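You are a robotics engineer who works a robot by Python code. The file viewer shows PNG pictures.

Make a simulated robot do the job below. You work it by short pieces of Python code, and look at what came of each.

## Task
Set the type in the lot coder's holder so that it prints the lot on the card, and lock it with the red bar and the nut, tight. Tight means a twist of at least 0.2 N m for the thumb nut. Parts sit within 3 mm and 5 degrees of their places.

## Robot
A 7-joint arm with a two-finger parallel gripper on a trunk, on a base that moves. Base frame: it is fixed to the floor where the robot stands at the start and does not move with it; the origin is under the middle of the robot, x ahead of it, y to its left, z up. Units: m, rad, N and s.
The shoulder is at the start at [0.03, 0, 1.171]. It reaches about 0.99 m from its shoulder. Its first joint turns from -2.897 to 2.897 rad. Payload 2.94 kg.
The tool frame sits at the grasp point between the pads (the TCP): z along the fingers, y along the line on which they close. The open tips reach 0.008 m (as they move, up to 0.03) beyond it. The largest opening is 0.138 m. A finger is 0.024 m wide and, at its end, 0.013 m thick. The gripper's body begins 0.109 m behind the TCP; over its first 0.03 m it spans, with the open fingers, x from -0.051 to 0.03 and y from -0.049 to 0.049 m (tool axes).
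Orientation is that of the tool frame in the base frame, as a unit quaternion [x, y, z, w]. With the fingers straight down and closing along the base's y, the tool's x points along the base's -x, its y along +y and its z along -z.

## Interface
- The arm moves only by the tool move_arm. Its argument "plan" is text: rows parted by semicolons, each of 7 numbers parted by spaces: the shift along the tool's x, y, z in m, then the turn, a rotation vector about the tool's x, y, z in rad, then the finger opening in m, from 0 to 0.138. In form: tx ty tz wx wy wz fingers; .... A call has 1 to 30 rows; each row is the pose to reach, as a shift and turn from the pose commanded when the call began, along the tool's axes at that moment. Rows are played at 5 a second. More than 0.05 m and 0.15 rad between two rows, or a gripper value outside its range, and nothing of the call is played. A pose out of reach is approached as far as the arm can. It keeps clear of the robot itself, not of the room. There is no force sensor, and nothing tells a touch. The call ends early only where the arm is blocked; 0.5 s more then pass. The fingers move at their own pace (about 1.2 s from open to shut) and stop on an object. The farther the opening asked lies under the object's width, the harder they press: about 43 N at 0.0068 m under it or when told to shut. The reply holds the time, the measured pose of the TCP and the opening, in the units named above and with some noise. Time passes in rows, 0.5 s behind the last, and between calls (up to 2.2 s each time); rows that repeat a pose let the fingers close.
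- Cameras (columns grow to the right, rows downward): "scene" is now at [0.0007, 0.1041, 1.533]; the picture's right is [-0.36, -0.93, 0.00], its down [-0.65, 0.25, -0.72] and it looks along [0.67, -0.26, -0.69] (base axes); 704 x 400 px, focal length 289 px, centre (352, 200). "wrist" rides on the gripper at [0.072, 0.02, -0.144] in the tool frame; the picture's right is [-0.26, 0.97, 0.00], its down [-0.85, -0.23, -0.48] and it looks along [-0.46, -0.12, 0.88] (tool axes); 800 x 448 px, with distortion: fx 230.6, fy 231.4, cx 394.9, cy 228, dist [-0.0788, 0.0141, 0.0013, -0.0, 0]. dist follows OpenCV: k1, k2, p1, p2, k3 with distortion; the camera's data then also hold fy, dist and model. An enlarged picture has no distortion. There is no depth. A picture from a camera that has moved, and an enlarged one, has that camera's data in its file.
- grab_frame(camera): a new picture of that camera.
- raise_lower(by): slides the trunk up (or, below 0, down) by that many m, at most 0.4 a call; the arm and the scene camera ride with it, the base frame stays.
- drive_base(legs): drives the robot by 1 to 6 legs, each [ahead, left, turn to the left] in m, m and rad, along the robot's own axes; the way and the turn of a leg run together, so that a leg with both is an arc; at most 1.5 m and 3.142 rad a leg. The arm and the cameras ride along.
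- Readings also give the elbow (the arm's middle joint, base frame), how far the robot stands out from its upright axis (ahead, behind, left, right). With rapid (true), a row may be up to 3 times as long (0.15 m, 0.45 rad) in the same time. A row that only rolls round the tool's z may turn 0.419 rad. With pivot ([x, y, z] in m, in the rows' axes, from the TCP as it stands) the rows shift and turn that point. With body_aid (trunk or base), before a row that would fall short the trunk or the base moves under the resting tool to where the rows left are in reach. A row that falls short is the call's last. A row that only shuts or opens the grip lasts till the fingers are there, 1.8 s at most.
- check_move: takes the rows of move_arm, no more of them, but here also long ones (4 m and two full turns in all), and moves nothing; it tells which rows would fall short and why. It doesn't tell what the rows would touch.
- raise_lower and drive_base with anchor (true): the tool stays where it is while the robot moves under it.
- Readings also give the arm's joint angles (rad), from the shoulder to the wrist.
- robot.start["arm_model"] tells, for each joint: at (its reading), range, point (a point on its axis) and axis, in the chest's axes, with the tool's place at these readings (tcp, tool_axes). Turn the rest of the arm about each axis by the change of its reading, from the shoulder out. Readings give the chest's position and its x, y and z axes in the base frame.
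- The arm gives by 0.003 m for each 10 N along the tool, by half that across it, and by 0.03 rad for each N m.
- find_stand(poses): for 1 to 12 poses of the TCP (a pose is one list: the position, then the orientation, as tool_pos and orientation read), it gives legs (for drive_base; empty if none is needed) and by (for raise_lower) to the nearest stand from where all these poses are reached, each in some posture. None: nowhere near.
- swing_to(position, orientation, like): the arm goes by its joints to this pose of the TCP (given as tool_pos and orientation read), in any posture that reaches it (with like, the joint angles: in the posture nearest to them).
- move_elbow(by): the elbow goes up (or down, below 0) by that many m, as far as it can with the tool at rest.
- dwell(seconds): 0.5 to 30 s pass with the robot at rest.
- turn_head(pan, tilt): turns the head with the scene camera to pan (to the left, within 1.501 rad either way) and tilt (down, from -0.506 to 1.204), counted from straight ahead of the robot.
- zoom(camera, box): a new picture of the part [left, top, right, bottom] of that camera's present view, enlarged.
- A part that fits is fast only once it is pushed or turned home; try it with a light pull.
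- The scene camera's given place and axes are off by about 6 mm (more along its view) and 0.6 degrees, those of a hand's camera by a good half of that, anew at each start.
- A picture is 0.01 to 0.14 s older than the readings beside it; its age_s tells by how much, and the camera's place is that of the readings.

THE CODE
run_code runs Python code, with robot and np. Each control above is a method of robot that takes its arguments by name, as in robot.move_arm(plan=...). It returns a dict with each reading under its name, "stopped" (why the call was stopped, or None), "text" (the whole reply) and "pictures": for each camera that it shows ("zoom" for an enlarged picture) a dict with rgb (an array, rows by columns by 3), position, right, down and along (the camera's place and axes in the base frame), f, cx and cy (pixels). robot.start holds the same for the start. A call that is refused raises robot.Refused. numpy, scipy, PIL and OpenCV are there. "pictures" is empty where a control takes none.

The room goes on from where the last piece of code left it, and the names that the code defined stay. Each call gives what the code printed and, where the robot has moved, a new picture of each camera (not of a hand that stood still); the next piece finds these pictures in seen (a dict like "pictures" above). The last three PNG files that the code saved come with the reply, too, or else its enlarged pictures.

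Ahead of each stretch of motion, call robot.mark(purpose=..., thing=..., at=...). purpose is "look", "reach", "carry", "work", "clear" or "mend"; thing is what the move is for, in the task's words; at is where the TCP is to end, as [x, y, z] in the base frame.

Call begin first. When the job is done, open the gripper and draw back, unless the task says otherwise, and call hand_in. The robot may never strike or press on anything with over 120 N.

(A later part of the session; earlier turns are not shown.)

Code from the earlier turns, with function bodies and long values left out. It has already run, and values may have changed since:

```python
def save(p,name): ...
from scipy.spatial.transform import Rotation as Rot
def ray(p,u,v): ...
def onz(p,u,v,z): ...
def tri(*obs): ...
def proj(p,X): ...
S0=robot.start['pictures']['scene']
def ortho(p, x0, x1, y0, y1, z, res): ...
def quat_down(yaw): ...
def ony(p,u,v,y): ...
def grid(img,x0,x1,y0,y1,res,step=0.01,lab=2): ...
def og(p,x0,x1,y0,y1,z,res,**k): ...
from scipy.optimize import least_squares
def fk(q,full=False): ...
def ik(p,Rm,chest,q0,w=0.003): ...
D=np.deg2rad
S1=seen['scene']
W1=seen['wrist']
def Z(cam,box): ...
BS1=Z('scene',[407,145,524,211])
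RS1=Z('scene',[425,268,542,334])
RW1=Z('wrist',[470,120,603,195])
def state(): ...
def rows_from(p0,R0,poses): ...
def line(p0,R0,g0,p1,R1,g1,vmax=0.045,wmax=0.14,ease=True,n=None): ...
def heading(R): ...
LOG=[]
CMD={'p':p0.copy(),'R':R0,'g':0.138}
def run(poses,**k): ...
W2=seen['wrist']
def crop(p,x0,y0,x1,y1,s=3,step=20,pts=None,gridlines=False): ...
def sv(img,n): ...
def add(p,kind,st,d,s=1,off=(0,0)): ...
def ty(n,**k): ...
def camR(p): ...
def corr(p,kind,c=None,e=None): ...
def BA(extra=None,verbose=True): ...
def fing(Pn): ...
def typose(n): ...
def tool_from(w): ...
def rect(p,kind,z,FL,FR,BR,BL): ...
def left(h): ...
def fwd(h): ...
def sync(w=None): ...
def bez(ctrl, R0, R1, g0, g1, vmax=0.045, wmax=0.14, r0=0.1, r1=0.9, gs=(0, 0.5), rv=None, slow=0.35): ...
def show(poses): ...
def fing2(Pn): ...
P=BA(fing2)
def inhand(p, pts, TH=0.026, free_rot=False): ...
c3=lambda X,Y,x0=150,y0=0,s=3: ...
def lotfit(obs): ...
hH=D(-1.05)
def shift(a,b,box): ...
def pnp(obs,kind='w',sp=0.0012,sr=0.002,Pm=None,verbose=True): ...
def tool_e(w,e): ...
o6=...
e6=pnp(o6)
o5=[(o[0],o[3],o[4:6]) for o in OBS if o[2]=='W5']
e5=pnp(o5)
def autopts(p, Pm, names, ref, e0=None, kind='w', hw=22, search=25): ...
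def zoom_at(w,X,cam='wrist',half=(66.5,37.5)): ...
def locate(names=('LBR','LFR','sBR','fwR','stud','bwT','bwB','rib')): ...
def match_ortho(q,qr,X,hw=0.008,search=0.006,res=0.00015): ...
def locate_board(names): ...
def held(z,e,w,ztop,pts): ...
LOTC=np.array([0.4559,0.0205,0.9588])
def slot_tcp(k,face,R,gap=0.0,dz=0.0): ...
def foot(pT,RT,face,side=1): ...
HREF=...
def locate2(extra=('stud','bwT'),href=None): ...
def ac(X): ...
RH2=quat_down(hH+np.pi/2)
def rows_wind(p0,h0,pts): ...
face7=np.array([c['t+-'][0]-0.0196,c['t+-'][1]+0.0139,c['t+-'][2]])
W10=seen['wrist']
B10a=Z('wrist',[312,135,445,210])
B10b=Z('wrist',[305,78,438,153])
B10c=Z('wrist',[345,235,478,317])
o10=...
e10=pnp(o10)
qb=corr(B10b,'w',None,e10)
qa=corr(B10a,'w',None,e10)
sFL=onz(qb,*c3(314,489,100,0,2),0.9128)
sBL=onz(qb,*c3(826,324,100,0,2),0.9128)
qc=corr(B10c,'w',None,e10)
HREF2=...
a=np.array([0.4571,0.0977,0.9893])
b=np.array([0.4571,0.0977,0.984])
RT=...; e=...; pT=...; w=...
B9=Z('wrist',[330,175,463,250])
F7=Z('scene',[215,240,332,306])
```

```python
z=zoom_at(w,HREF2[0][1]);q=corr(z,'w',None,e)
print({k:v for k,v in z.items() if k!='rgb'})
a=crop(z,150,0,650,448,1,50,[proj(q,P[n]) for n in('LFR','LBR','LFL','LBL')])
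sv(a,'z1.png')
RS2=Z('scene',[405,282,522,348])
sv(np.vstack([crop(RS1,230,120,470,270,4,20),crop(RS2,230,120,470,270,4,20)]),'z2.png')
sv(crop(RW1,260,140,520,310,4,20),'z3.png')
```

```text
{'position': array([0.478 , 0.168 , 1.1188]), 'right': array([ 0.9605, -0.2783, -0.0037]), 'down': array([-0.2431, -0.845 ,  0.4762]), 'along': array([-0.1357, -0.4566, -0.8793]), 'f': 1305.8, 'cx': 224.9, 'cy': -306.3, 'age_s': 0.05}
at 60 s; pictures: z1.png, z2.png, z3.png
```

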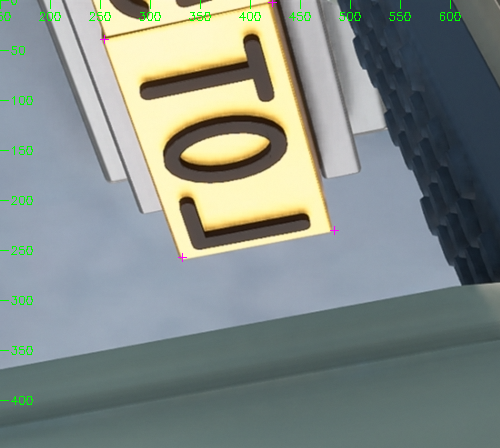

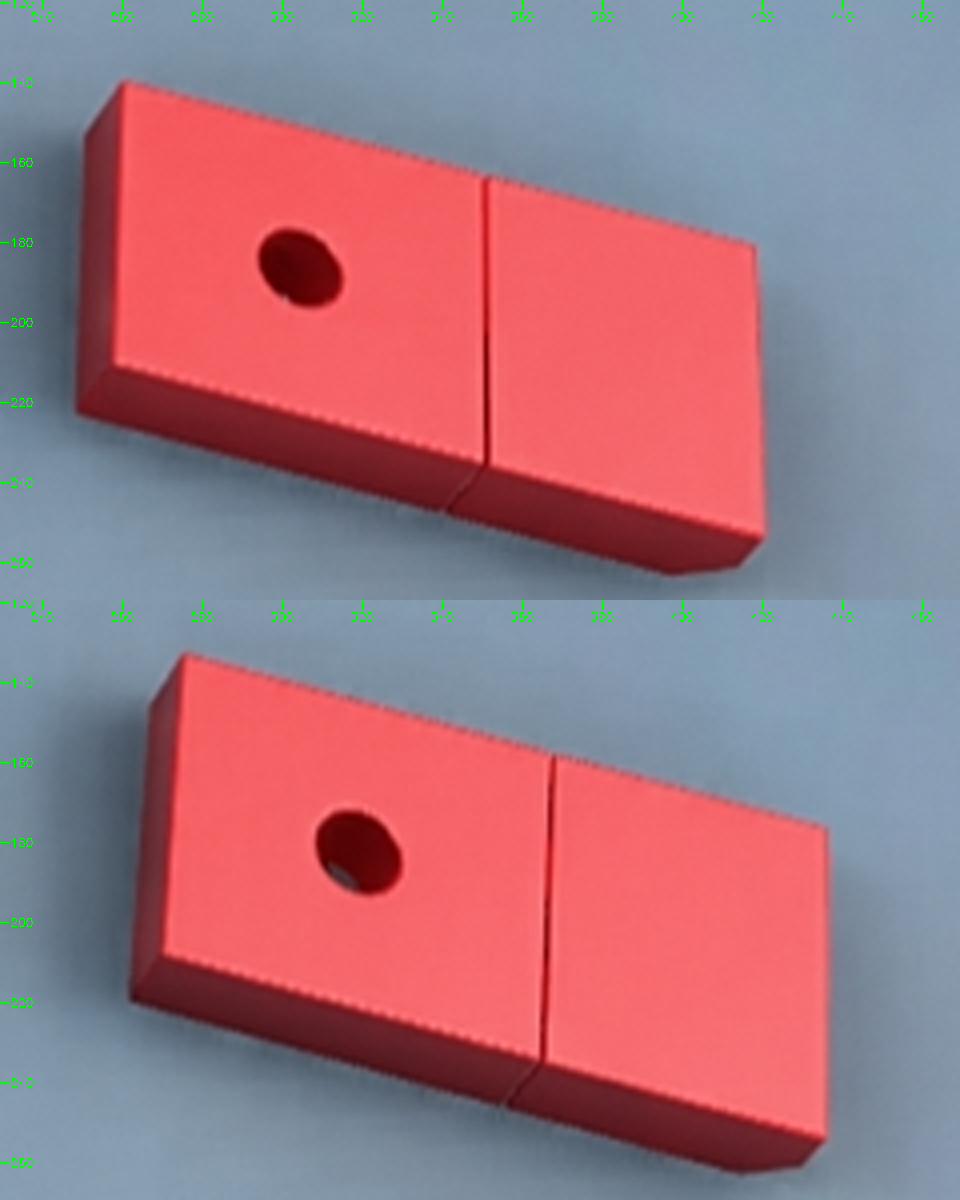

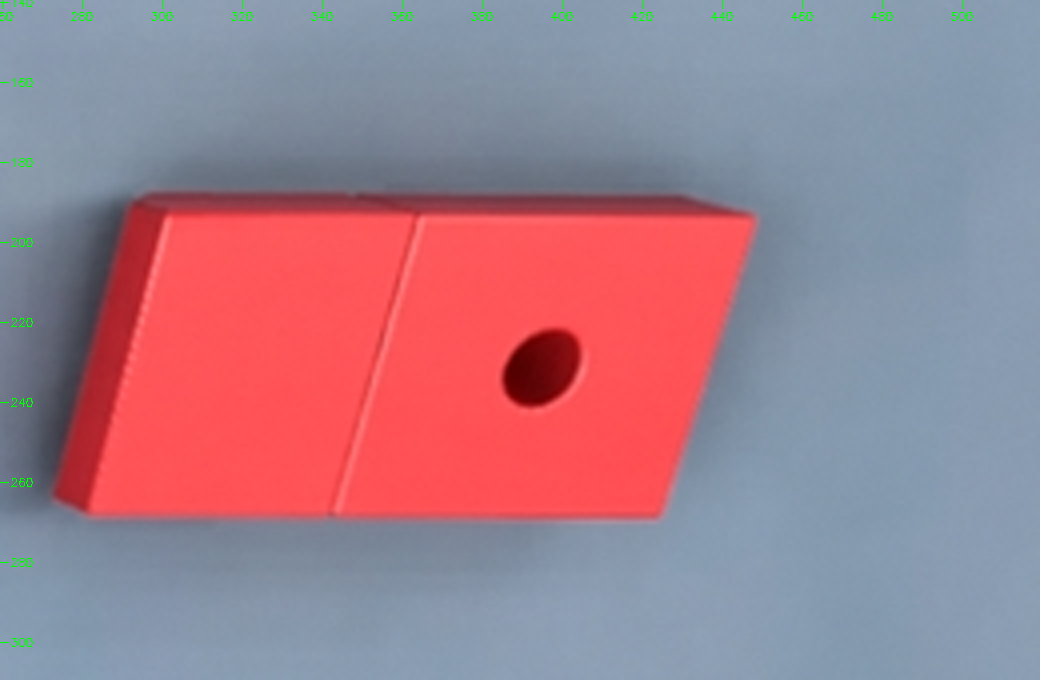

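```python
a1=dict(BL=(125,80),BR=(756,246),FR=(766,539),FL=(113,364),hole=(301,268),bFL=(77,411))
a2=dict(BL=(186,53),BR=(829,229),FR=(827,538),FL=(162,353),hole=(359,252),bFL=(130,398))
a3=dict(FL=(758,214),FR=(168,212),BR=(88,517),BL=(661,518),hole=(542,368),bFL=(684,197))
BAR={}
for n in a1:
    X,res=tri((corr(RS1,'s'),*c3(*a1[n],230,120,4)),(corr(RS2,'s'),*c3(*a2[n],230,120,4)),(corr(RW1,'w'),*c3(*a3[n],260,140,4)));BAR[n]=X;print(n,X,res)
lf=(BAR['BL']+BAR['FL']-BAR['BR']-BAR['FR'])/2;hB=np.arctan2(-lf[0],lf[1]);print('len',np.linalg.norm(lf),'head',np.rad2deg(hB),'width',np.linalg.norm(BAR['BL']-BAR['FL']),np.linalg.norm(BAR['BR']-BAR['FR']))
for n in a1: d=BAR[n]-BAR['hole'];print(n,d@fwd(hB),d@left(hB))
q=corr(RS1,'s')
print('hole dia',np.linalg.norm(onz(q,*c3(259,258,230,120,4),0.912)-onz(q,*c3(343,280,230,120,4),0.912)))
print('nose bottom',[ (lambda X:((X-BAR['hole'])@left(hB),X[2]))( (lambda o,d:o+d*(((BAR['FR']-o)@fwd(hB))/(d@fwd(hB))))(*ray(q,*c3(*uv,230,120,4)))) for uv in[(738,567),(676,575),(77,411),(766,539)]])
print(LOG[-1]['text'])
```

```text
BL [ 0.3927 -0.3251  0.913 ] [0.0002 0.0001 0.0003]
BR [ 0.3775 -0.378   0.9124] [0.0002 0.0002 0.0004]
FR [ 0.3509 -0.3703  0.9126] [0.0002 0.0001 0.    ]
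FL [ 0.3662 -0.3172  0.9128] [0.0001 0.0001 0.    ]
hole [ 0.3751 -0.3363  0.9128] [0.0002 0.     0.0002]
bFL [ 0.3664 -0.3173  0.9015] [0.0001 0.     0.    ]
len 0.05513618206008045 head -16.043625485496452 width 0.02764596851792288 0.027678673381090823
BL 0.013798505675335877 0.01565620951401474
BR 0.013815753426250492 -0.039365918849728655
FR -0.013862571487642713 -0.0393042693468221
FL -0.013845323736728102 0.0159434108640056
hole 0.0 0.0
bFL -0.0135985949316759 0.015927046585627852
hole dia 0.007262732165682746
nose bottom [(np.float64(-0.03935585654898536), np.float64(0.9056606443360516)), (np.float64(-0.03569371507811116), np.float64(0.9010655488642872)), (np.float64(0.01599517330013776), np.float64(0.9018515296327981)), (np.float64(-0.039443480563336034), np.float64(0.9122108173259))]
t: 60.1
tool_pos: [0.4577, 0.0967, 0.9749]
orientation: [0.713, 0.701, -0.001, -0.001]
opening: 0.0282
joint angles: [-1.852, 1.222, -1.524, 1.937, 1.258, 1.41, 1.529]
elbow: [0.1087, 0.0808, 1.2926]
joints allow a turn about the tool's z of: [1.396, -6.283]
trunk travel left (down, up): [-0.391, 0.062]
robot x, y, heading: [0.1393, -0.2544, -0.005]
stands out: [0.364, 0.283, 0.447, 0.283]
chest position: [0.14, -0.2511, 1.1718]
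chest axes: [[1.0, -0.0053, 0.0002], [0.0053, 1.0, -0.0003], [-0.0002, 0.0003, 1.0]]
head pan, tilt: [0.0, 0.85]
at 60 s; pictures: none, as the robot has not moved
```

```python
S4=robot.grab_frame(camera='scene')['pictures']['scene']
print('card TR',tri((corr(S0,'s'),358.5,116),(corr(S1,'s'),393,121),(corr(S4,'s'),373,128),(corr(W1,'w'),716,330)))
print('card TL',tri((corr(S0,'s'),187,143),(corr(S1,'s'),205,117.5)))
print('table back R',onz(corr(S1,'s'),520,152,0.901),'back L',onz(corr(S1,'s'),200,148.5,0.901),onz(corr(S0,'s'),158,186,0.901))
print('table front',onz(corr(S4,'s'),62,343,0.901),onz(corr(S4,'s'),612,356,0.901))
for uv in [(248,276),(400,268),(600,250),(780,233)]: print('W2 table edge',onz(corr(W2,'w'),*uv,0.901))
sv(crop(BS1,450,0,704,100,4,20),'z1.png')
sv(crop(W2,200,200,600,330,3,20),'z2.png')
```

```text
card TR (array([ 0.666 , -0.1587,  1.167 ]), array([0.0029, 0.0009, 0.0023, 0.0004]))
card TL (array([0.6862, 0.2629, 1.164 ]), array([0.0001, 0.0001]))
table back R [ 0.8896 -0.6322  0.901 ] back L [0.9103 0.4597 0.901 ] [0.9228 0.4592 0.901 ]
table front [0.3152 0.4709 0.901 ] [ 0.2957 -0.6184  0.901 ]
W2 table edge [ 0.8873 -0.6326  0.901 ]
W2 table edge [ 0.8988 -0.4049  0.901 ]
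W2 table edge [ 0.9065 -0.1113  0.901 ]
W2 table edge [0.9106 0.1592 0.901 ]
at 60 s; pictures: z1.png, z2.png
```

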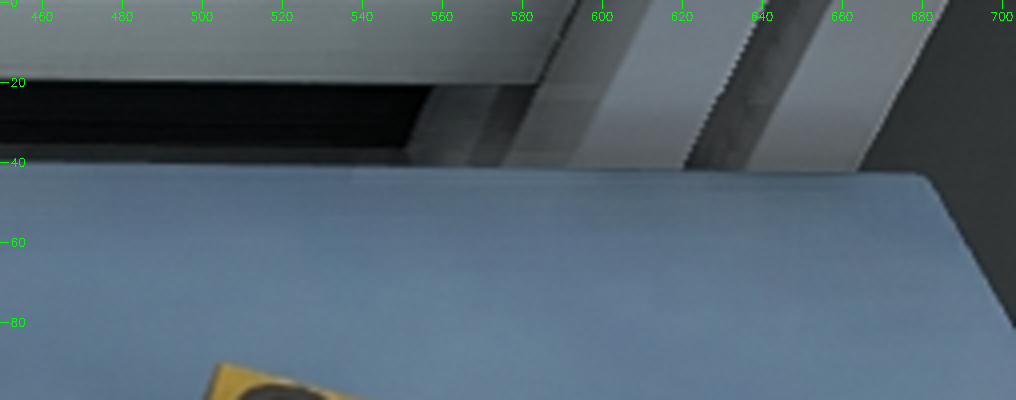

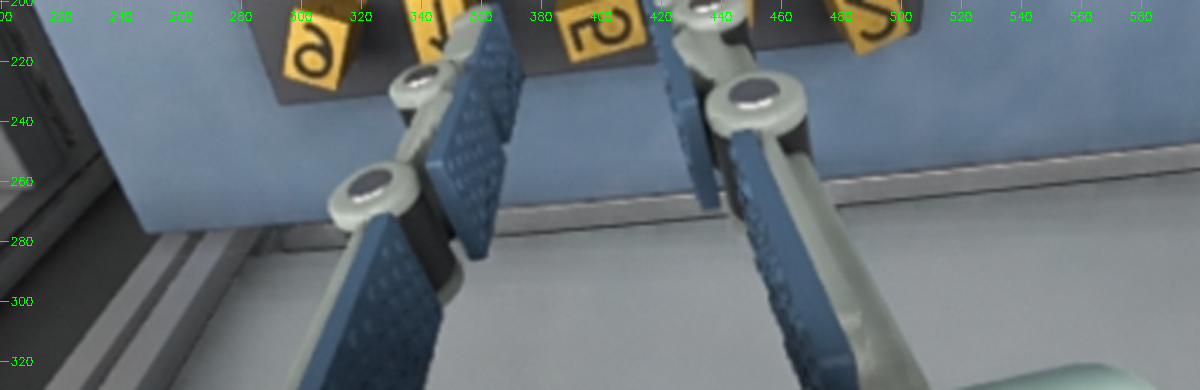

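```python
a=CMD['p']+[0,0.0003,-0.0003]
up=np.array([0.46,0.085,1.04])
robot.mark(purpose="clear",thing="type 7",at=list(up))
r=run([(a,RH2,0.04)]+bez([a,a+[0,0,0.045],up],RH2,RH2,0.04,0.044))
robot.mark(purpose="reach",thing="red bar",at=[0.374,-0.341,0.975])
r=robot.drive_base(legs=[[0.008,0.25,0.0]],anchor=True);print(r['text'])
```

```text
t 61.8 stopped None pos [0.46, 0.0862, 1.0386] open 0.0435 head 89.03
  err mm [ 0.   1.2 -1.4] rot err deg [0.1636 0.1606 0.0775] q [-1.868, 1.14, -1.641, 1.909, 1.143, 1.494, 1.543] chest [0.1402, -0.2514, 1.1718]
t: 67.5
tool_pos: [0.4587, 0.0881, 1.0404]
orientation: [0.711, 0.703, -0.001, -0.002]
opening: 0.0435
joint angles: [-1.679, 0.953, -1.845, 2.382, 0.949, 1.302, 0.878]
elbow: [0.1794, 0.2879, 1.3875]
trunk travel left (down, up): [-0.39, 0.064]
robot x, y, heading: [0.1508, 0.0015, -0.001]
stands out: [0.36, 0.283, 0.367, 0.283]
chest position: [0.1485, -0.0021, 1.1707]
chest axes: [[1.0, -0.0011, 0.0001], [0.0011, 1.0, 0.0], [-0.0001, 0.0, 1.0]]
head pan, tilt: [0.0, 0.85]
at 68 s; pictures: scene, wrist
```

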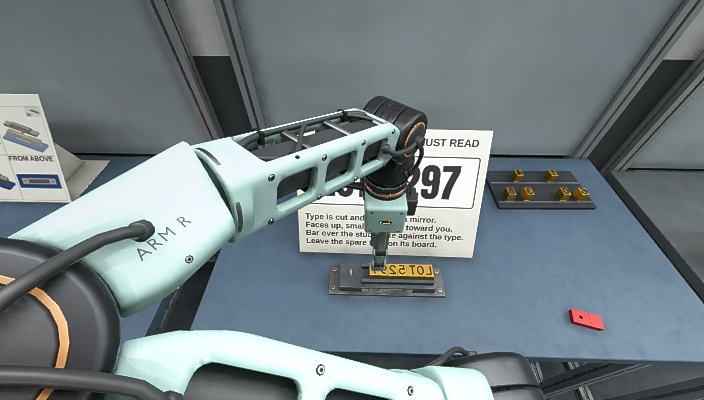

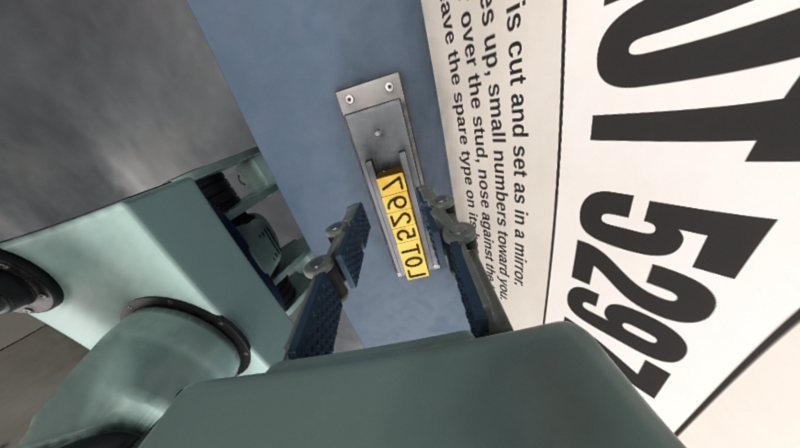

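```python
w,e,pT,RT=locate2(None,HREF2)
Zt=zoom_at(w,LOTC+left(hH)*0.05);qZ=corr(Zt,'w',None,e)
sv(og(qZ,0.43,0.485,0.02,0.125,0.9588,0.0001,step=0.005),'z1.png')
CMD['p']=pT.copy();CMD['R']=RT;CMD['g']=0.044
GB=BAR['hole']-left(hB)*0.005;RB=quat_down(hB+np.pi/2);HB=np.array([GB[0],GB[1],0.962])
p=CMD['p']
poses=bez([p,[0.48,-0.12,1.045],HB+[0.01,0.02,0.065],HB],CMD['R'],RB,0.044,0.044)
print(robot.check_move(plan=rows_from(CMD['p'],CMD['R'],poses))['text'])
robot.mark(purpose="reach",thing="red bar",at=list(HB))
r=run(poses);print(r['elbow'])
W11=robot.grab_frame(camera='wrist')['pictures']['wrist'];B11=Z('wrist',[325,160,465,245])
sv(crop(B11,150,0,650,448,3,20),'z2.png')
```

```text
L 0.98 [3.1 1.8 0. ] | T 0.98 [1.6 2.  0. ] | sFL 0.96 [1.6 1.6 0. ] | sBL 0.97 [1.4 1.7 0. ] | stud 0.86 [1.5 1.8 0. ] | 
pnp world shift mm [-1.09  -1.744  0.45 ] rot deg [-0.      0.0846 -0.1685] res px [-5.3  0.4  1.4 -0.5 -0.4  0.1  0.1 -0.2  0.4  0.2]
TRUE tool [0.4575 0.0872 1.0405] head 89.11 vs cmd mm [-2.5247  2.1744  0.487 ] [0.0077 0.1871 0.159 ]
every row is in reach
t 71.2 stopped None pos [0.378, -0.3392, 0.9604] open 0.0435 head 73.90
  err mm [ 4.2728  1.9533 -1.6   ] rot err deg [ 0.0916  0.0689 -0.0561] q [0.079, 0.73, -1.199, 2.15, 0.899, 0.916, 0.028] chest [0.148, -0.0014, 1.1697]
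[0.4247, -0.0521, 1.4284]
at 71 s; pictures: scene, wrist, z1.png, z2.png
```

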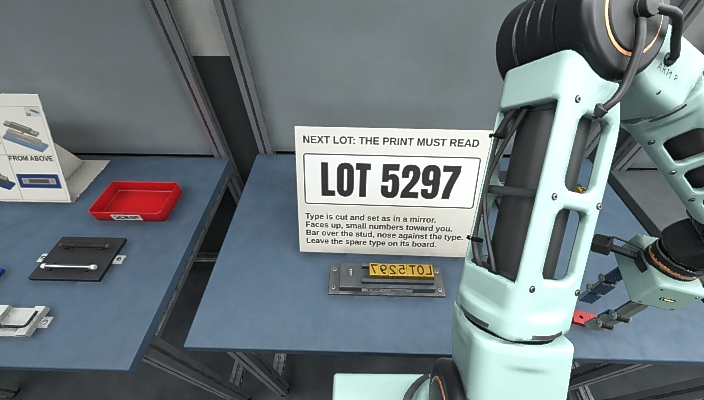

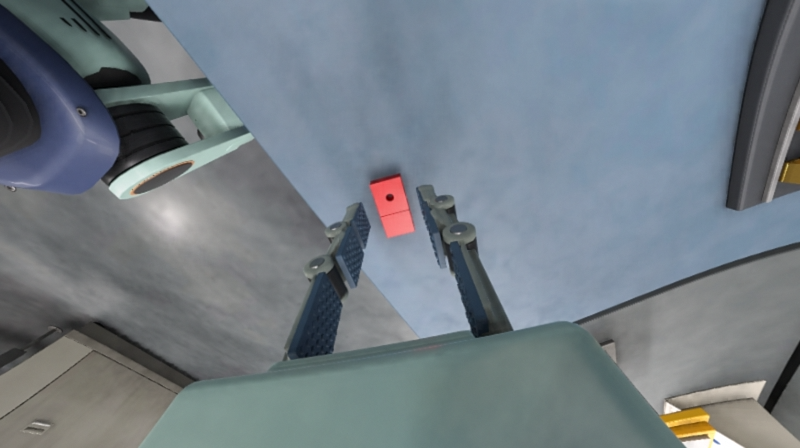

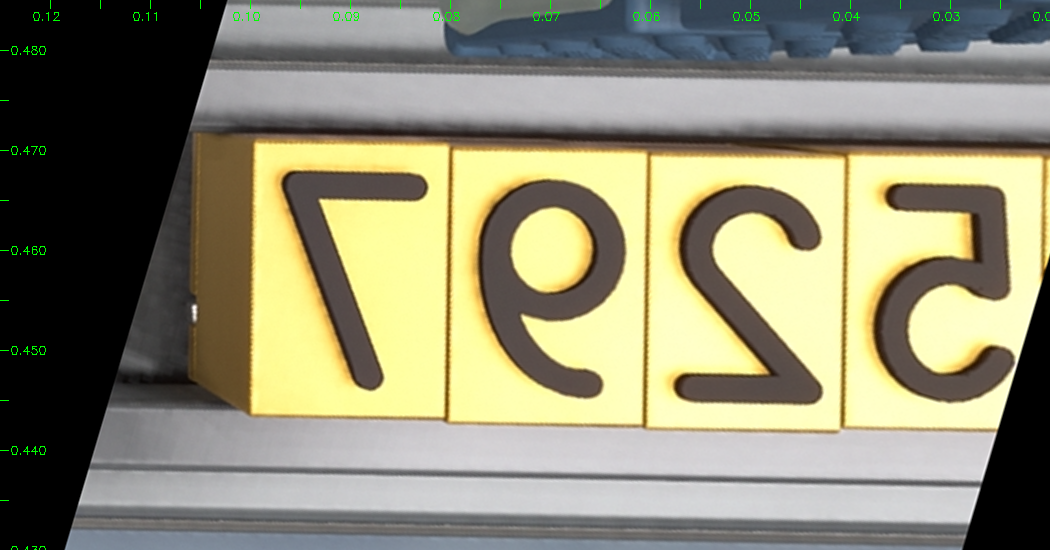

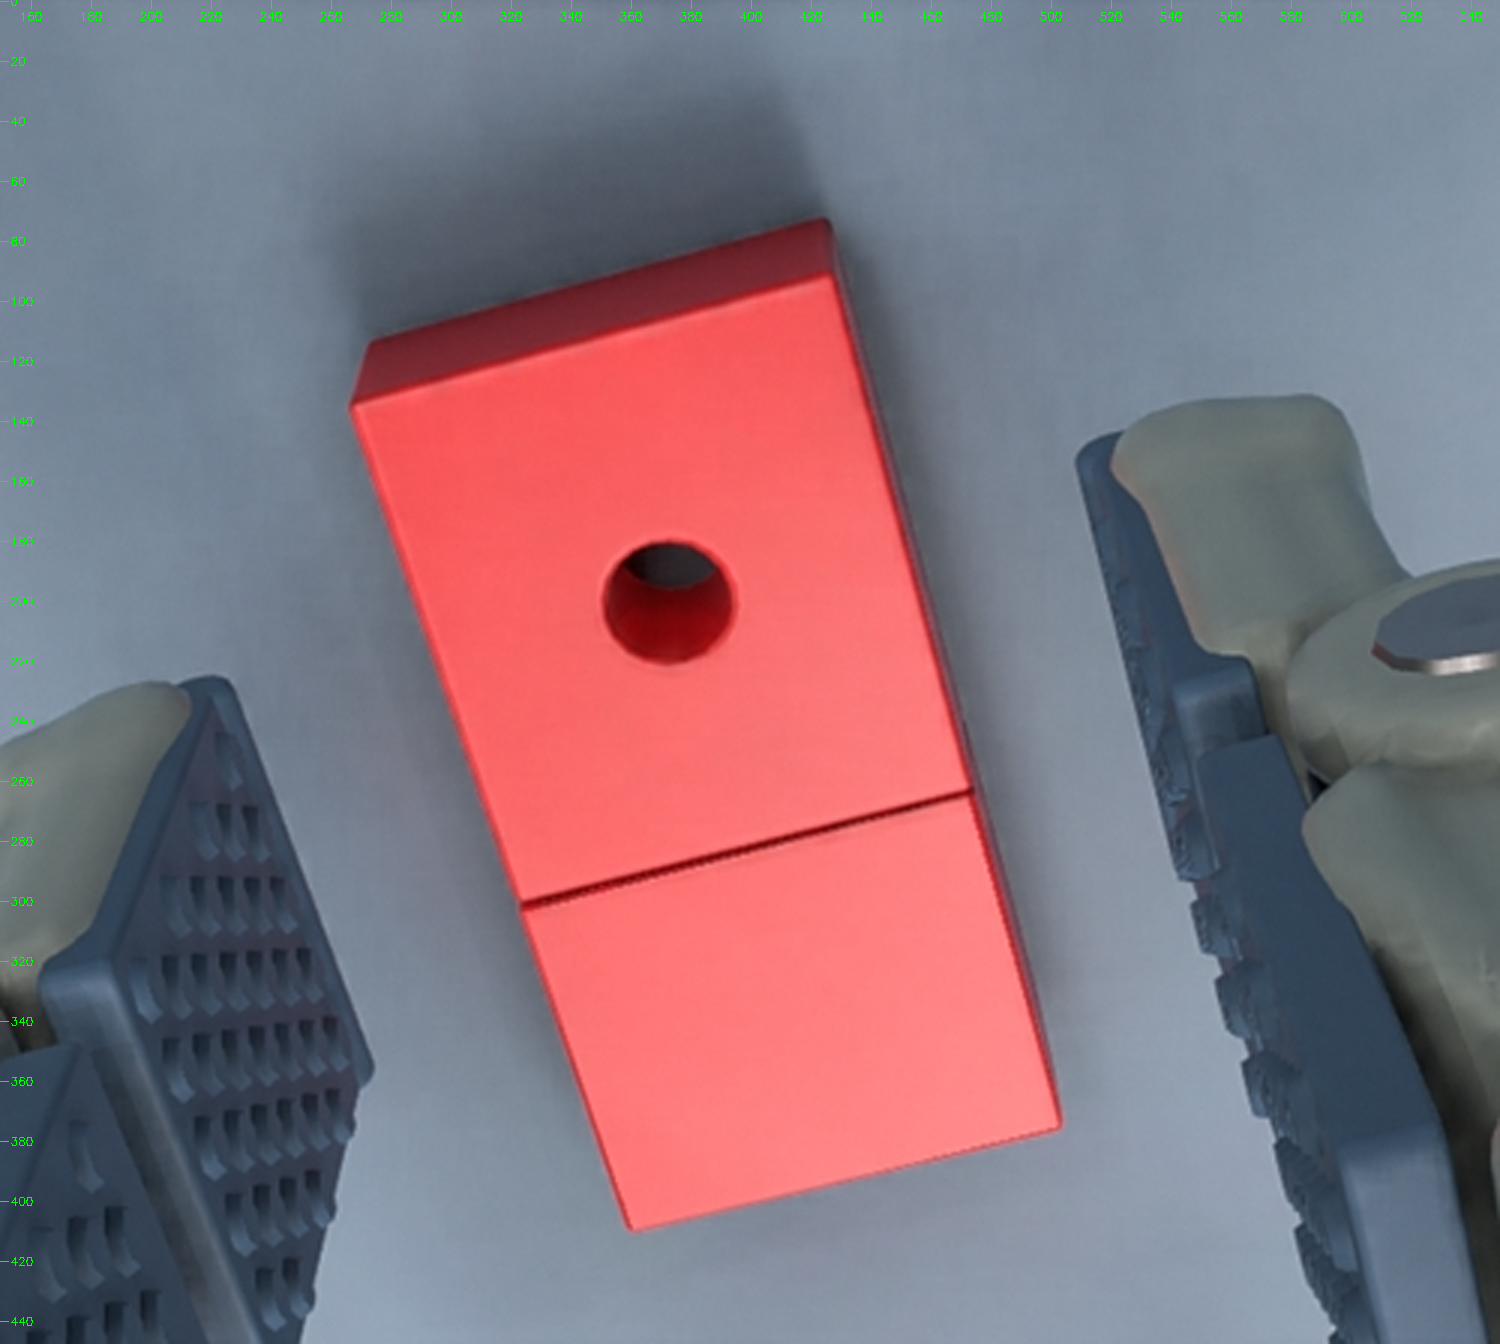

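```python
HREF2=[(n,X,q_,0.0125 if n in 'LT' else hw) for n,X,q_,hw in HREF2]
BM={'FL':(-0.01385,0.0158,0),'BL':(0.01385,0.0158,0),'BR':(0.01385,-0.0394,0),'FR':(-0.01385,-0.0394,0),'hole':(0,0,0),'bFL':(-0.01385,0.0158,-0.012),'bBL':(0.01385,0.0158,-0.012)}
def barfit(z,pts,e=None,tilt=1e-4,z0=None):
    q=corr(z,'w',None,e)
    def f(x):
        Rb=Rot.from_euler('zyx',x[3:6])
        return np.concatenate([proj(q,x[:3]+Rb.apply(BM[n]))-uv for n,uv in pts.items()]+[x[4:6]/tilt]+([[(x[2]-z0)/0.0005]] if z0 else []))
    o,d=ray(q,*pts['hole']);pT_,RT_=tool_e(z,e if e is not None else np.zeros(6))
    s=least_squares(f,np.r_[o+d*0.2,D(heading(RT_)-90),0,0],x_scale=0.001);print('bar hole',s.x[:3],np.rad2deg(s.x[3:]),s.fun.round(1));return s.x
pts={n:np.array(c3(*uv)) for n,uv in dict(FL=(350,405),BL=(832,273),BR=(1062,1127),FR=(629,1232),hole=(670,602),bFL=(371,342),bBL=(829,217)).items()}
xb=barfit(B11,pts)
pT,RT=tool_from(W11);print(pT,heading(RT))
CMD['p']=pT.copy()
GB=xb[:3]-left(xb[3])*0.005;GB[2]=xb[2]-0.0095+0.0285;RB=quat_down(xb[3]+np.pi/2);print(GB,heading(RB))
```

```text
bar hole [ 0.3753 -0.336   0.913 ] [-16.3322   0.      -0.0001] [ 0.1  0.2  0.6  0.5  0.   0.1  0.2 -0.3 -0.3 -0.  -0.6 -0.1 -0.2 -0.3
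  0.  -0. ]
[ 0.3766 -0.3385  0.9622] 73.86303758539567
[ 0.3739 -0.3408  0.932 ] 73.66775895411197
at 71 s; pictures: none, as the robot has not moved
```

```python
robot.mark(purpose="reach",thing="red bar",at=list(GB))
r=run(line(CMD['p'],CMD['R'],0.044,GB,RB,0.044,n=3)+[(GB,RB,0.018)])
W12=robot.grab_frame(camera='wrist')['pictures']['wrist'];B12=Z('wrist',[325,165,465,250])
print(tool_from(W12)[0])
sv(crop(B12,150,0,650,448,3,20),'z2.png')
```

```text
t 72.9 stopped None pos [0.3745, -0.3434, 0.9308] open 0.028 head 73.90
  err mm [ 0.6467 -2.6105 -1.2039] rot err deg [0.023  0.1604 0.2325] q [0.145, 0.785, -1.121, 2.154, 0.981, 0.869, -0.038] chest [0.1484, -0.0015, 1.1697]
[ 0.3747 -0.3425  0.9314]
at 73 s; pictures: scene, wrist, z2.png
```

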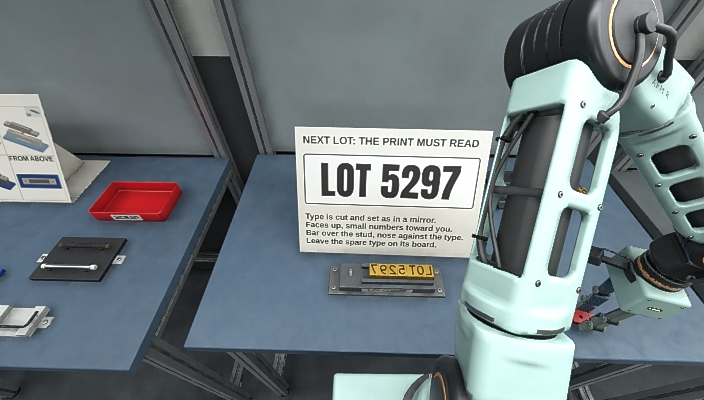

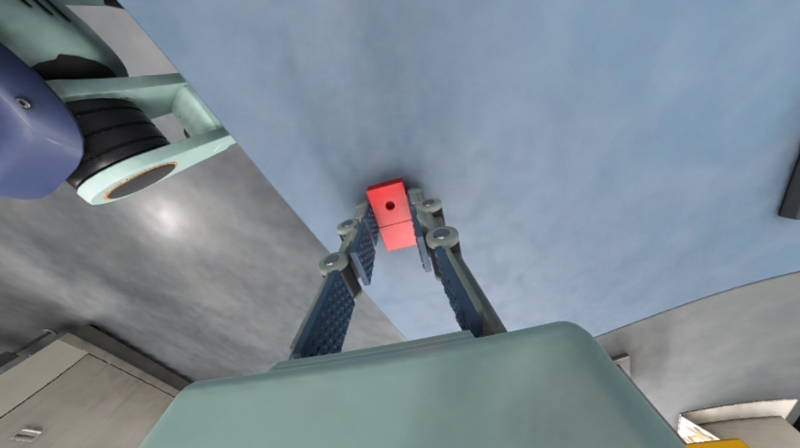

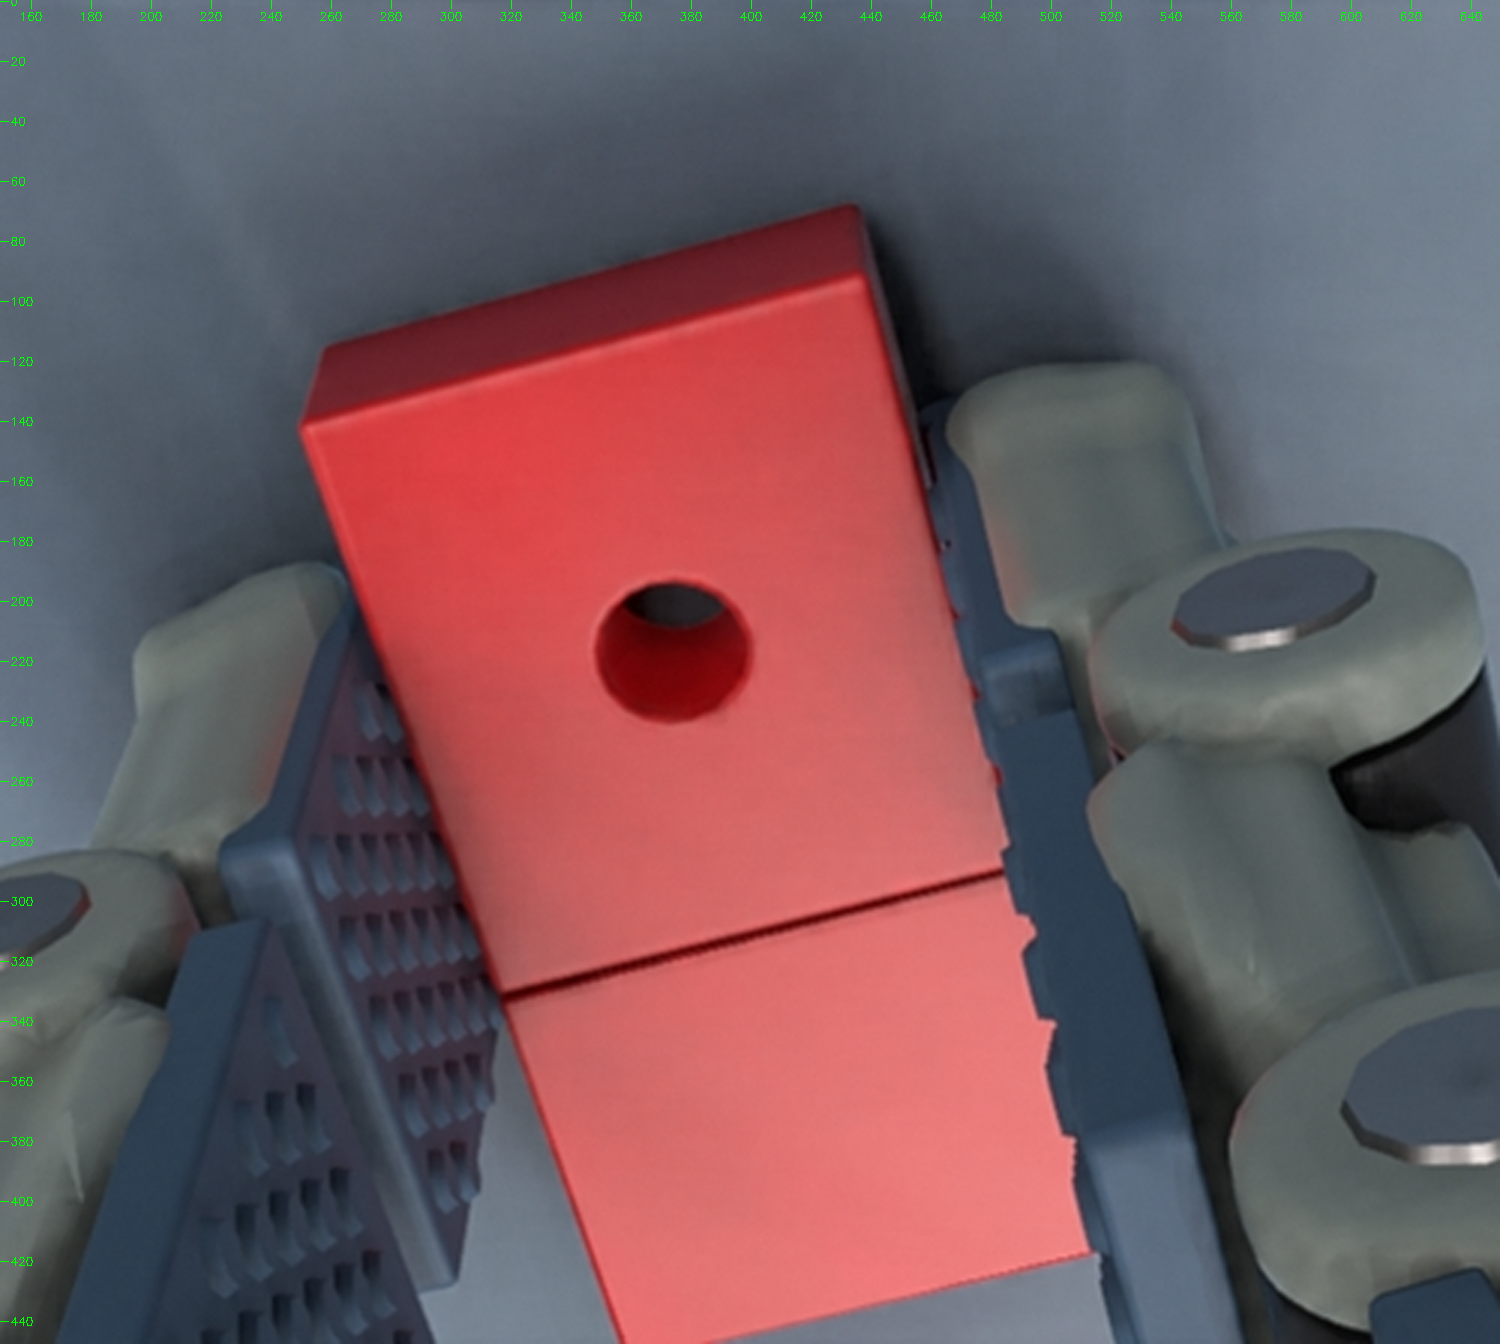

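```python
BM['sF']=(-0.01385,-0.0158,0)
pts={n:np.array(c3(*uv)) for n,uv in dict(FL=(300,426),BL=(864,273),hole=(674,652),bFL=(325,348),bBL=(857,204),sF=(502,998)).items()}
xb=barfit(B12,pts,tilt=0.002)
pT,RT=tool_from(W12)
hole_t=RT.inv().apply(xb[:3]-pT);Rbar_t=RT.inv()*Rot.from_euler('zyx',xb[3:6]);print('hole in hand',hole_t*1000,'yaw off',np.rad2deg(xb[3])+90-heading(RT))
yawoff=xb[3]+np.pi/2-D(heading(RT));RS_=quat_down(hH+np.pi/2-yawoff)
def barstate(pT,RT):
    Rb=RT*Rbar_t;h=pT+RT.apply(hole_t)
    hb=h+Rb.apply([0,0,-0.012]);print('hole underside vs stud top mm',((hb-P['stud'])@fwd(hH)*1000).round(2),((hb-P['stud'])@left(hH)*1000).round(2),((hb-P['stud'])[2]*1000).round(2))
    for v in [(0.014,-0.0394,-0.008),(-0.014,-0.0394,-0.008),(0.014,-0.024,-0.012),(-0.014,-0.024,-0.012)]: print('  nose',ac(h+Rb.apply(v)).round(2))
def bar_tcp(zunder,dal=0): return np.array([*P['stud'][:2],zunder+0.012])+left(hH)*dal-RS_.apply(hole_t)
Hs=bar_tcp(0.967);print(Hs,bar_tcp(0.9328))
CMD['p']=pT.copy();p=pT.copy()
poses=bez([p,p+[0,0,0.09],[0.48,-0.14,1.05],Hs+[0.005,-0.01,0.05],Hs],CMD['R'],RS_,0.018,0.018)
print(robot.check_move(plan=rows_from(CMD['p'],CMD['R'],poses))['text']);show(poses[-6:])
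robot.mark(purpose="carry",thing="red bar",at=list(bar_tcp(0.9328)))
r=run(poses)
w,e,pT,RT=locate2(None,[h for h in HREF2 if h[0]!='stud']);barstate(pT,RT)
B13=Z('wrist',[325,165,465,250]);sv(crop(B13,150,0,650,448,2,20),'z2.png')
```

```text
bar hole [ 0.3764 -0.3363  0.9127] [-15.9307   0.0099  -0.0264] [-0.2  0.9  0.5  0.3 -0.   0.3 -0.1  0.3  0.2 -0.9 -0.4 -1.   0.1 -0.2]
hole in hand [ 6.4953 -0.0016 18.6565] yaw off 0.11241749483600927
[0.4579 0.134  0.9977] [0.4579 0.134  0.9635]
every row is in reach
[ 0.4722 -0.0231  1.0489] 85.5 0.018
[0.4695 0.0208 1.0479] 86.9 0.018
[0.4663 0.0644 1.043 ] 88.1 0.018
[0.4628 0.1036 1.0313] 88.8 0.018
[0.4598 0.1261 1.0145] 88.8 0.018
[0.4579 0.134  0.9977] 88.8 0.018
t 76.4 stopped None pos [0.453, 0.1353, 0.9982] open 0.028 head 88.87
  err mm [-4.8698  1.294   0.5435] rot err deg [0.0835 0.2423 0.0279] q [-1.742, 1.025, -1.705, 2.393, 1.094, 1.267, 0.974] chest [0.148, -0.0013, 1.1706]
L 0.99 [0.4 1.4 0. ] | T 0.98 [0.4 1.6 0. ] | sFL 0.84 [0.8 1.9 0. ] | sBL 0.79 [0.8 1.8 0. ] | 
pnp world shift mm [-0.6622 -1.8043 -0.3491] rot deg [-0.0092  0.0512  0.0911] res px [-0.2 -0.1  0.3  0.  -0.1  0.1]
TRUE tool [0.4528 0.1343 0.9985] head 88.86 vs cmd mm [-5.0318  0.2699  0.8057] [-0.001   0.0887  0.0191]
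hole underside vs stud top mm -5.06 0.17 13.41
  nose [ 8.85 80.79 27.05]
  nose [-19.15  80.78  27.03]
  nose [ 8.85 96.19 23.04]
  nose [-19.15  96.18  23.02]
at 76 s; pictures: scene, wrist, z2.png
```

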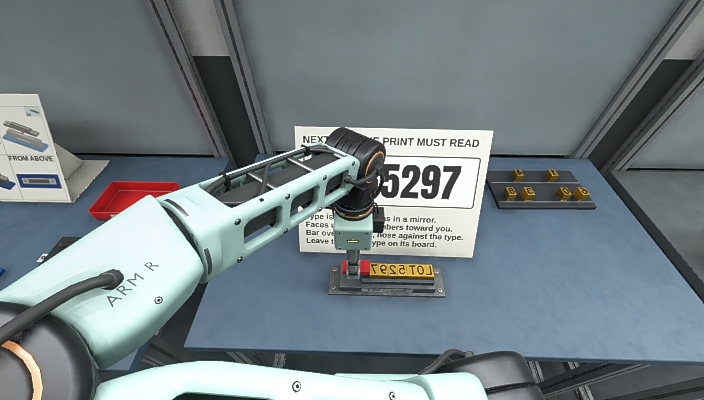

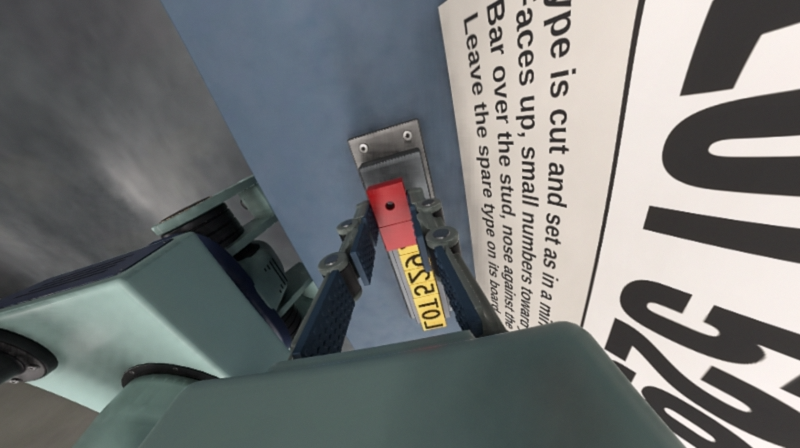

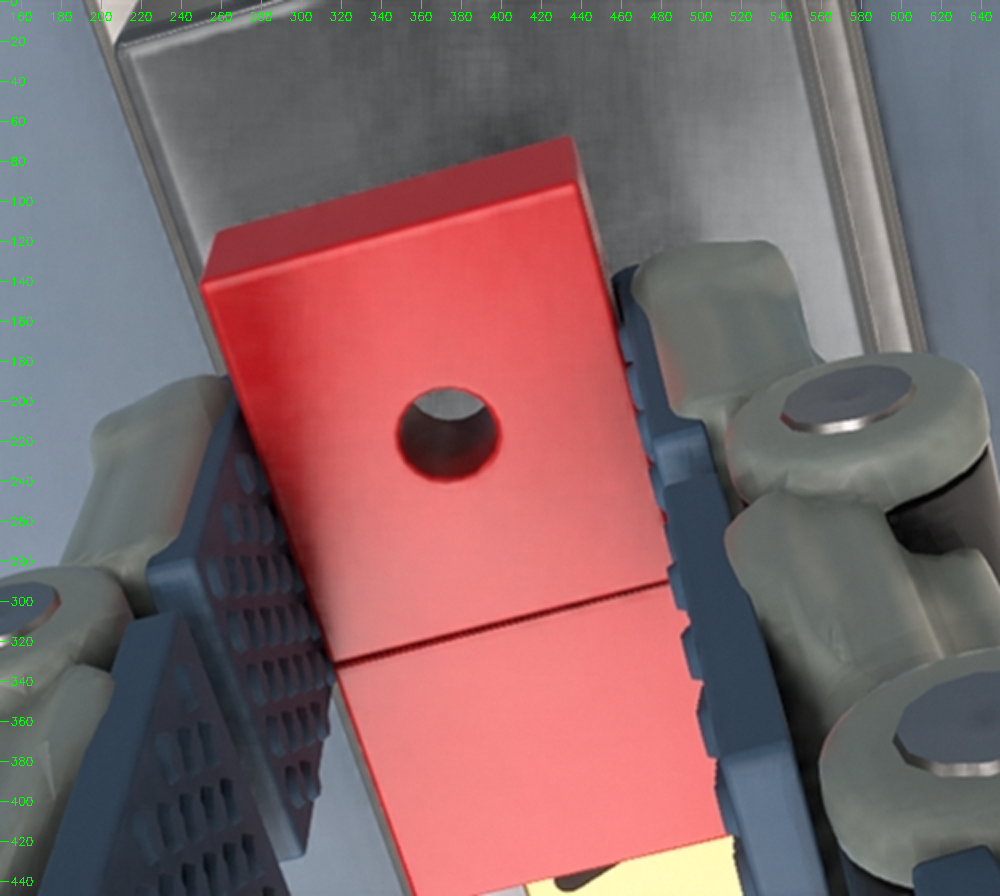

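```python
HR3=[h for h in HREF2 if h[0]!='stud']
def refresh_screws(w,e):
    out=[]
    for n,X,q_,hw in HR3:
        out.append((n,X,corr(zoom_at(w,X),'w',None,e) if n[0]=='s' else q_,hw))
    return out
CMD['p']=pT.copy()
a=bar_tcp(0.9565,0.0003)+[-0.0003,0,0]
r=run([(a+[0,0,0.005],RS_,0.018),(a,RS_,0.018)])
w,e,pT,RT=locate2(None,HR3);barstate(pT,RT)
B13=Z('wrist',[325,165,465,250]);sv(crop(B13,150,0,650,448,2,20),'z2.png')
sv(crop(Z('scene',[310,235,427,301]),100,50,500,300,3,20),'z1.png')
```

```text
t 77.1 stopped None pos [0.4594, 0.1339, 0.9865] open 0.028 head 88.87
  err mm [ 1.8247 -0.406  -0.6565] rot err deg [0.0016 0.1621 0.0279] q [-1.707, 1.028, -1.66, 2.389, 1.124, 1.243, 0.956] chest [0.148, -0.0012, 1.1706]
T 0.98 [1.2 1.4 0. ] | sFL 0.9 [1.2 1.8 0. ] | sBL 0.73 [1.2 1.8 0. ] | 
pnp world shift mm [-1.1623 -1.7147 -0.4485] rot deg [-0.0329  0.0345  0.0005] res px [-0.  -0.  -0.   0.1]
TRUE tool [0.459  0.1328 0.9877] head 88.82 vs cmd mm [ 1.4567 -1.4939  0.5785] [-0.029   0.1909 -0.0203]
hole underside vs stud top mm 1.11 -1.2 2.67
  nose [15.   79.42 16.32]
  nose [-13.    79.43  16.34]
  nose [15.   94.81 12.29]
  nose [-13.    94.82  12.32]
at 77 s; pictures: scene, wrist, z2.png, z1.png
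```

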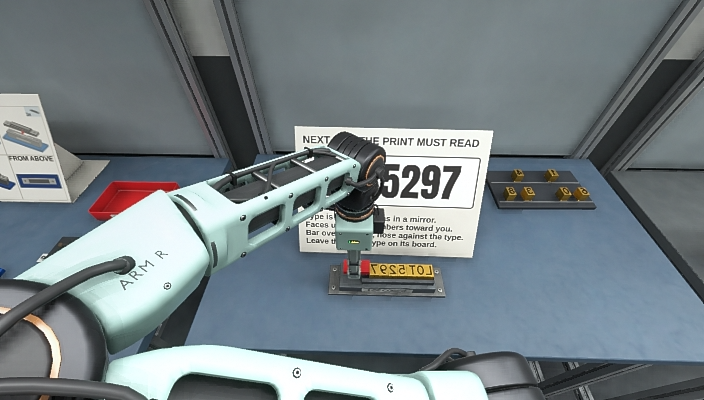

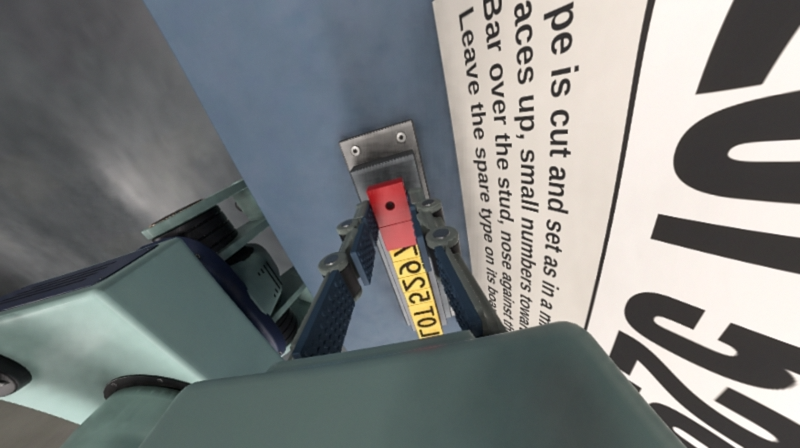

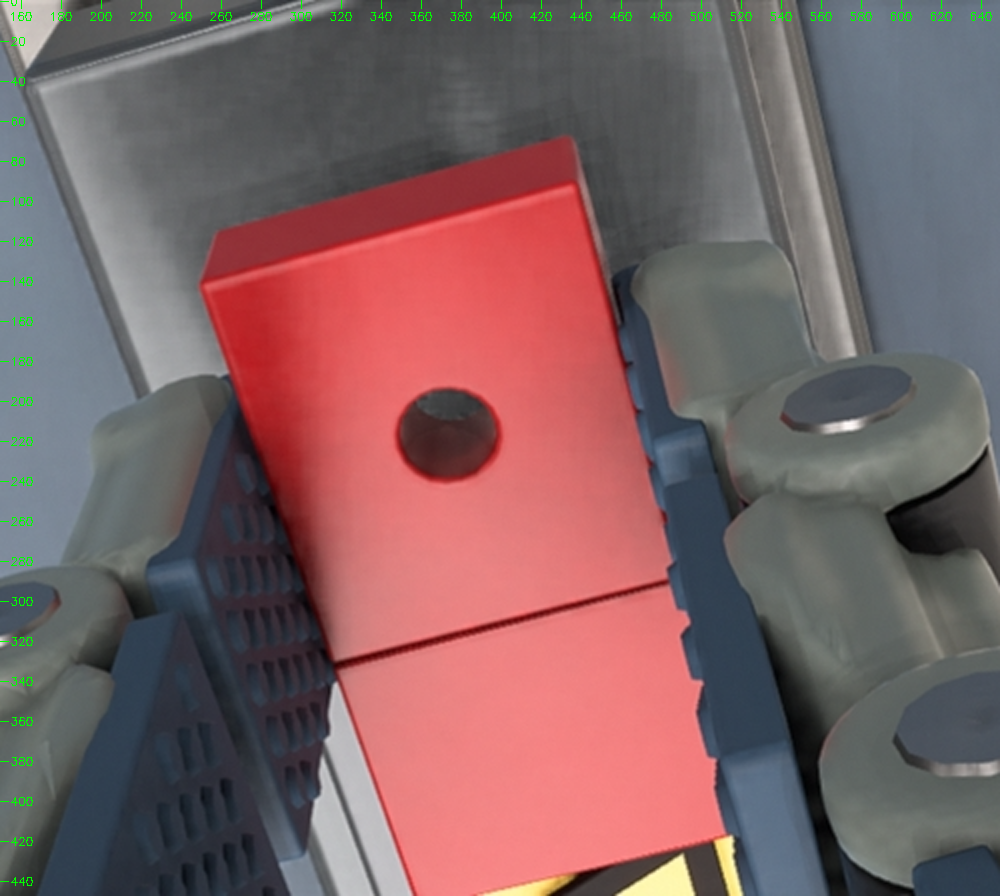

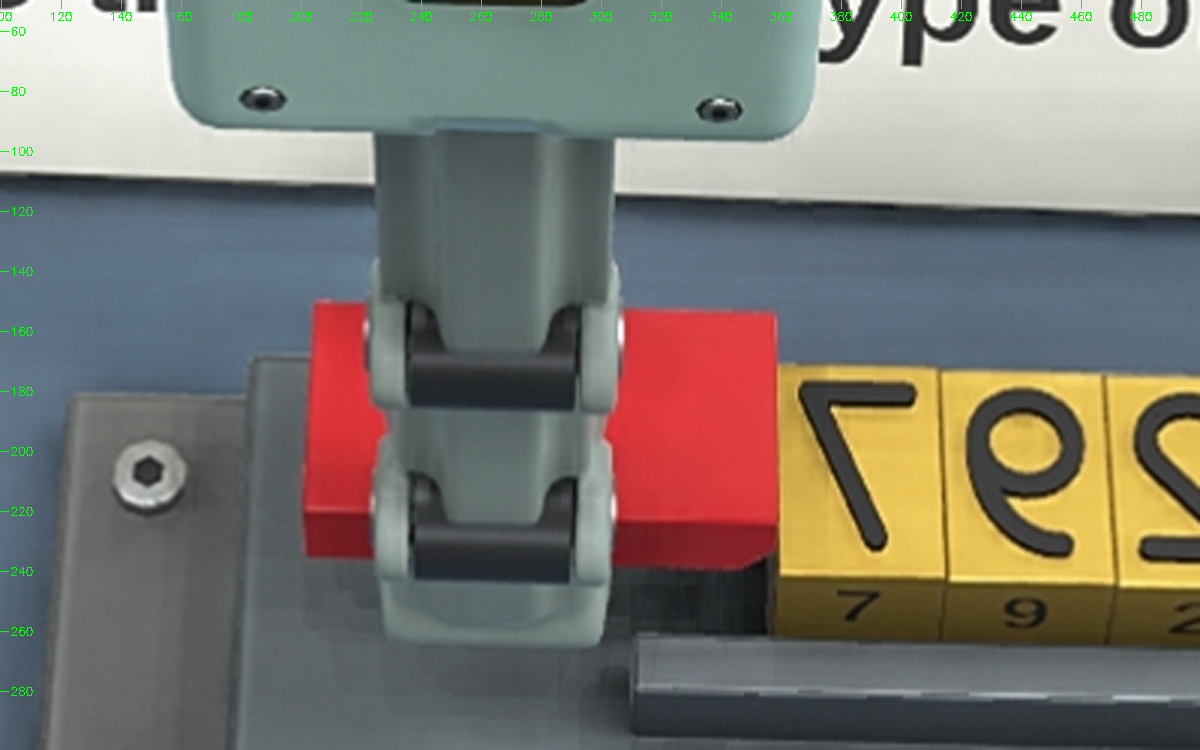

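```python
HR3=[('O',LOTC-left(hH)*0.028+[0,0,0.0007],qc,0.011),('T',HREF[1][1],qc,0.0125),('5',LOTC+left(hH)*0.010+[0,0,0.0007],qc,0.009),('sFL',sFL,qb,0.005),('sBL',sBL,qb,0.005)]
def locate3(href,thr=0.65):
    w=robot.grab_frame(camera='wrist')['pictures']['wrist'];o=[]
    for n,X,qr,hw in href:
        u,v=proj(corr(w,'w'),X)
        if not(15<u<785 and 15<v<330): continue
        z=zoom_at(w,X);q=corr(z,'w');Xa,sc=match_ortho(q,qr,X,hw=hw)
        print(n,round(sc,2),None if Xa is None else ((Xa-X)*1000).round(1),end=' | ')
        if sc>thr: o.append((z,X,proj(q,Xa)))
    print();e=pnp(o);pT,RT=tool_e(w,e)
    print('TRUE tool',pT,'head %.2f'%heading(RT),'vs cmd mm',(pT-CMD['p'])*1000,np.rad2deg((RT*CMD['R'].inv()).as_rotvec()))
    return w,e,pT,RT
w,e,pT,RT=locate3(HR3);barstate(pT,RT)
CMD['p']=pT.copy()
a=bar_tcp(0.9562,-0.0002)+[0.0001,0,0];b=bar_tcp(0.9472,-0.0002)+[0.0001,0,0]
r=run([(a,RS_,0.018),((a+b)/2,RS_,0.018),(b,RS_,0.018)])
w,e,pT,RT=locate3(HR3);barstate(pT,RT)
B13=Z('wrist',[325,165,465,250]);sv(crop(B13,150,0,650,448,2,20),'z2.png')
sv(crop(Z('scene',[310,235,427,301]),100,50,500,300,3,20),'z1.png')
```

```text
O 0.98 [1.2 1.3 0. ] | T 0.98 [1.2 1.4 0. ] | 5 0.98 [1.2 1.4 0. ] | sFL 0.91 [1.2 1.8 0. ] | sBL 0.73 [1.2 1.8 0. ] | 
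pnp world shift mm [-1.146  -1.8164 -0.452 ] rot deg [-0.0106  0.0321 -0.0082] res px [ 0.  -0.2  0.   0.2 -0.1 -0.1 -0.2  0.1  0.2  0. ]
TRUE tool [0.459  0.1328 0.9877] head 88.81 vs cmd mm [ 1.4684 -1.5359  0.5463] [-0.0067  0.1885 -0.0289]
hole underside vs stud top mm 1.13 -1.23 2.65
  nose [15.01 79.39 16.27]
  nose [-12.99  79.4   16.3 ]
  nose [15.02 94.78 12.26]
  nose [-12.98  94.8   12.28]
t 77.9 stopped None pos [0.4586, 0.1337, 0.9752] open 0.028 head 88.70
  err mm [ 0.6338 -0.106  -2.6565] rot err deg [ 0.0016  0.1621 -0.1342] q [-1.7, 1.035, -1.628, 2.398, 1.152, 1.223, 0.951] chest [0.1481, -0.0011, 1.1706]
T 0.97 [1.2 3.7 0. ] | 5 0.97 [1.1 3.5 0. ] | sFL 0.88 [1.  2.5 0. ] | sBL 0.76 [0.7 2.6 0. ] | 
pnp world shift mm [-0.7534 -2.2468  0.8634] rot deg [-0.0568 -0.0026 -0.0753] res px [-0.1  0.1 -0.  -0.1 -0.1  0.2  0.2 -0.1]
TRUE tool [0.4579 0.1341 0.9776] head 88.80 vs cmd mm [-0.0425  0.2502 -0.275 ] [-0.0822  0.1077 -0.0414]
hole underside vs stud top mm 0.03 -0.0 -7.48
  nose [13.9  80.61  6.21]
  nose [-14.1   80.63   6.2 ]
  nose [13.91 96.    2.18]
  nose [-14.09  96.02   2.16]
at 78 s; pictures: scene, wrist, z2.png, z1.png
```

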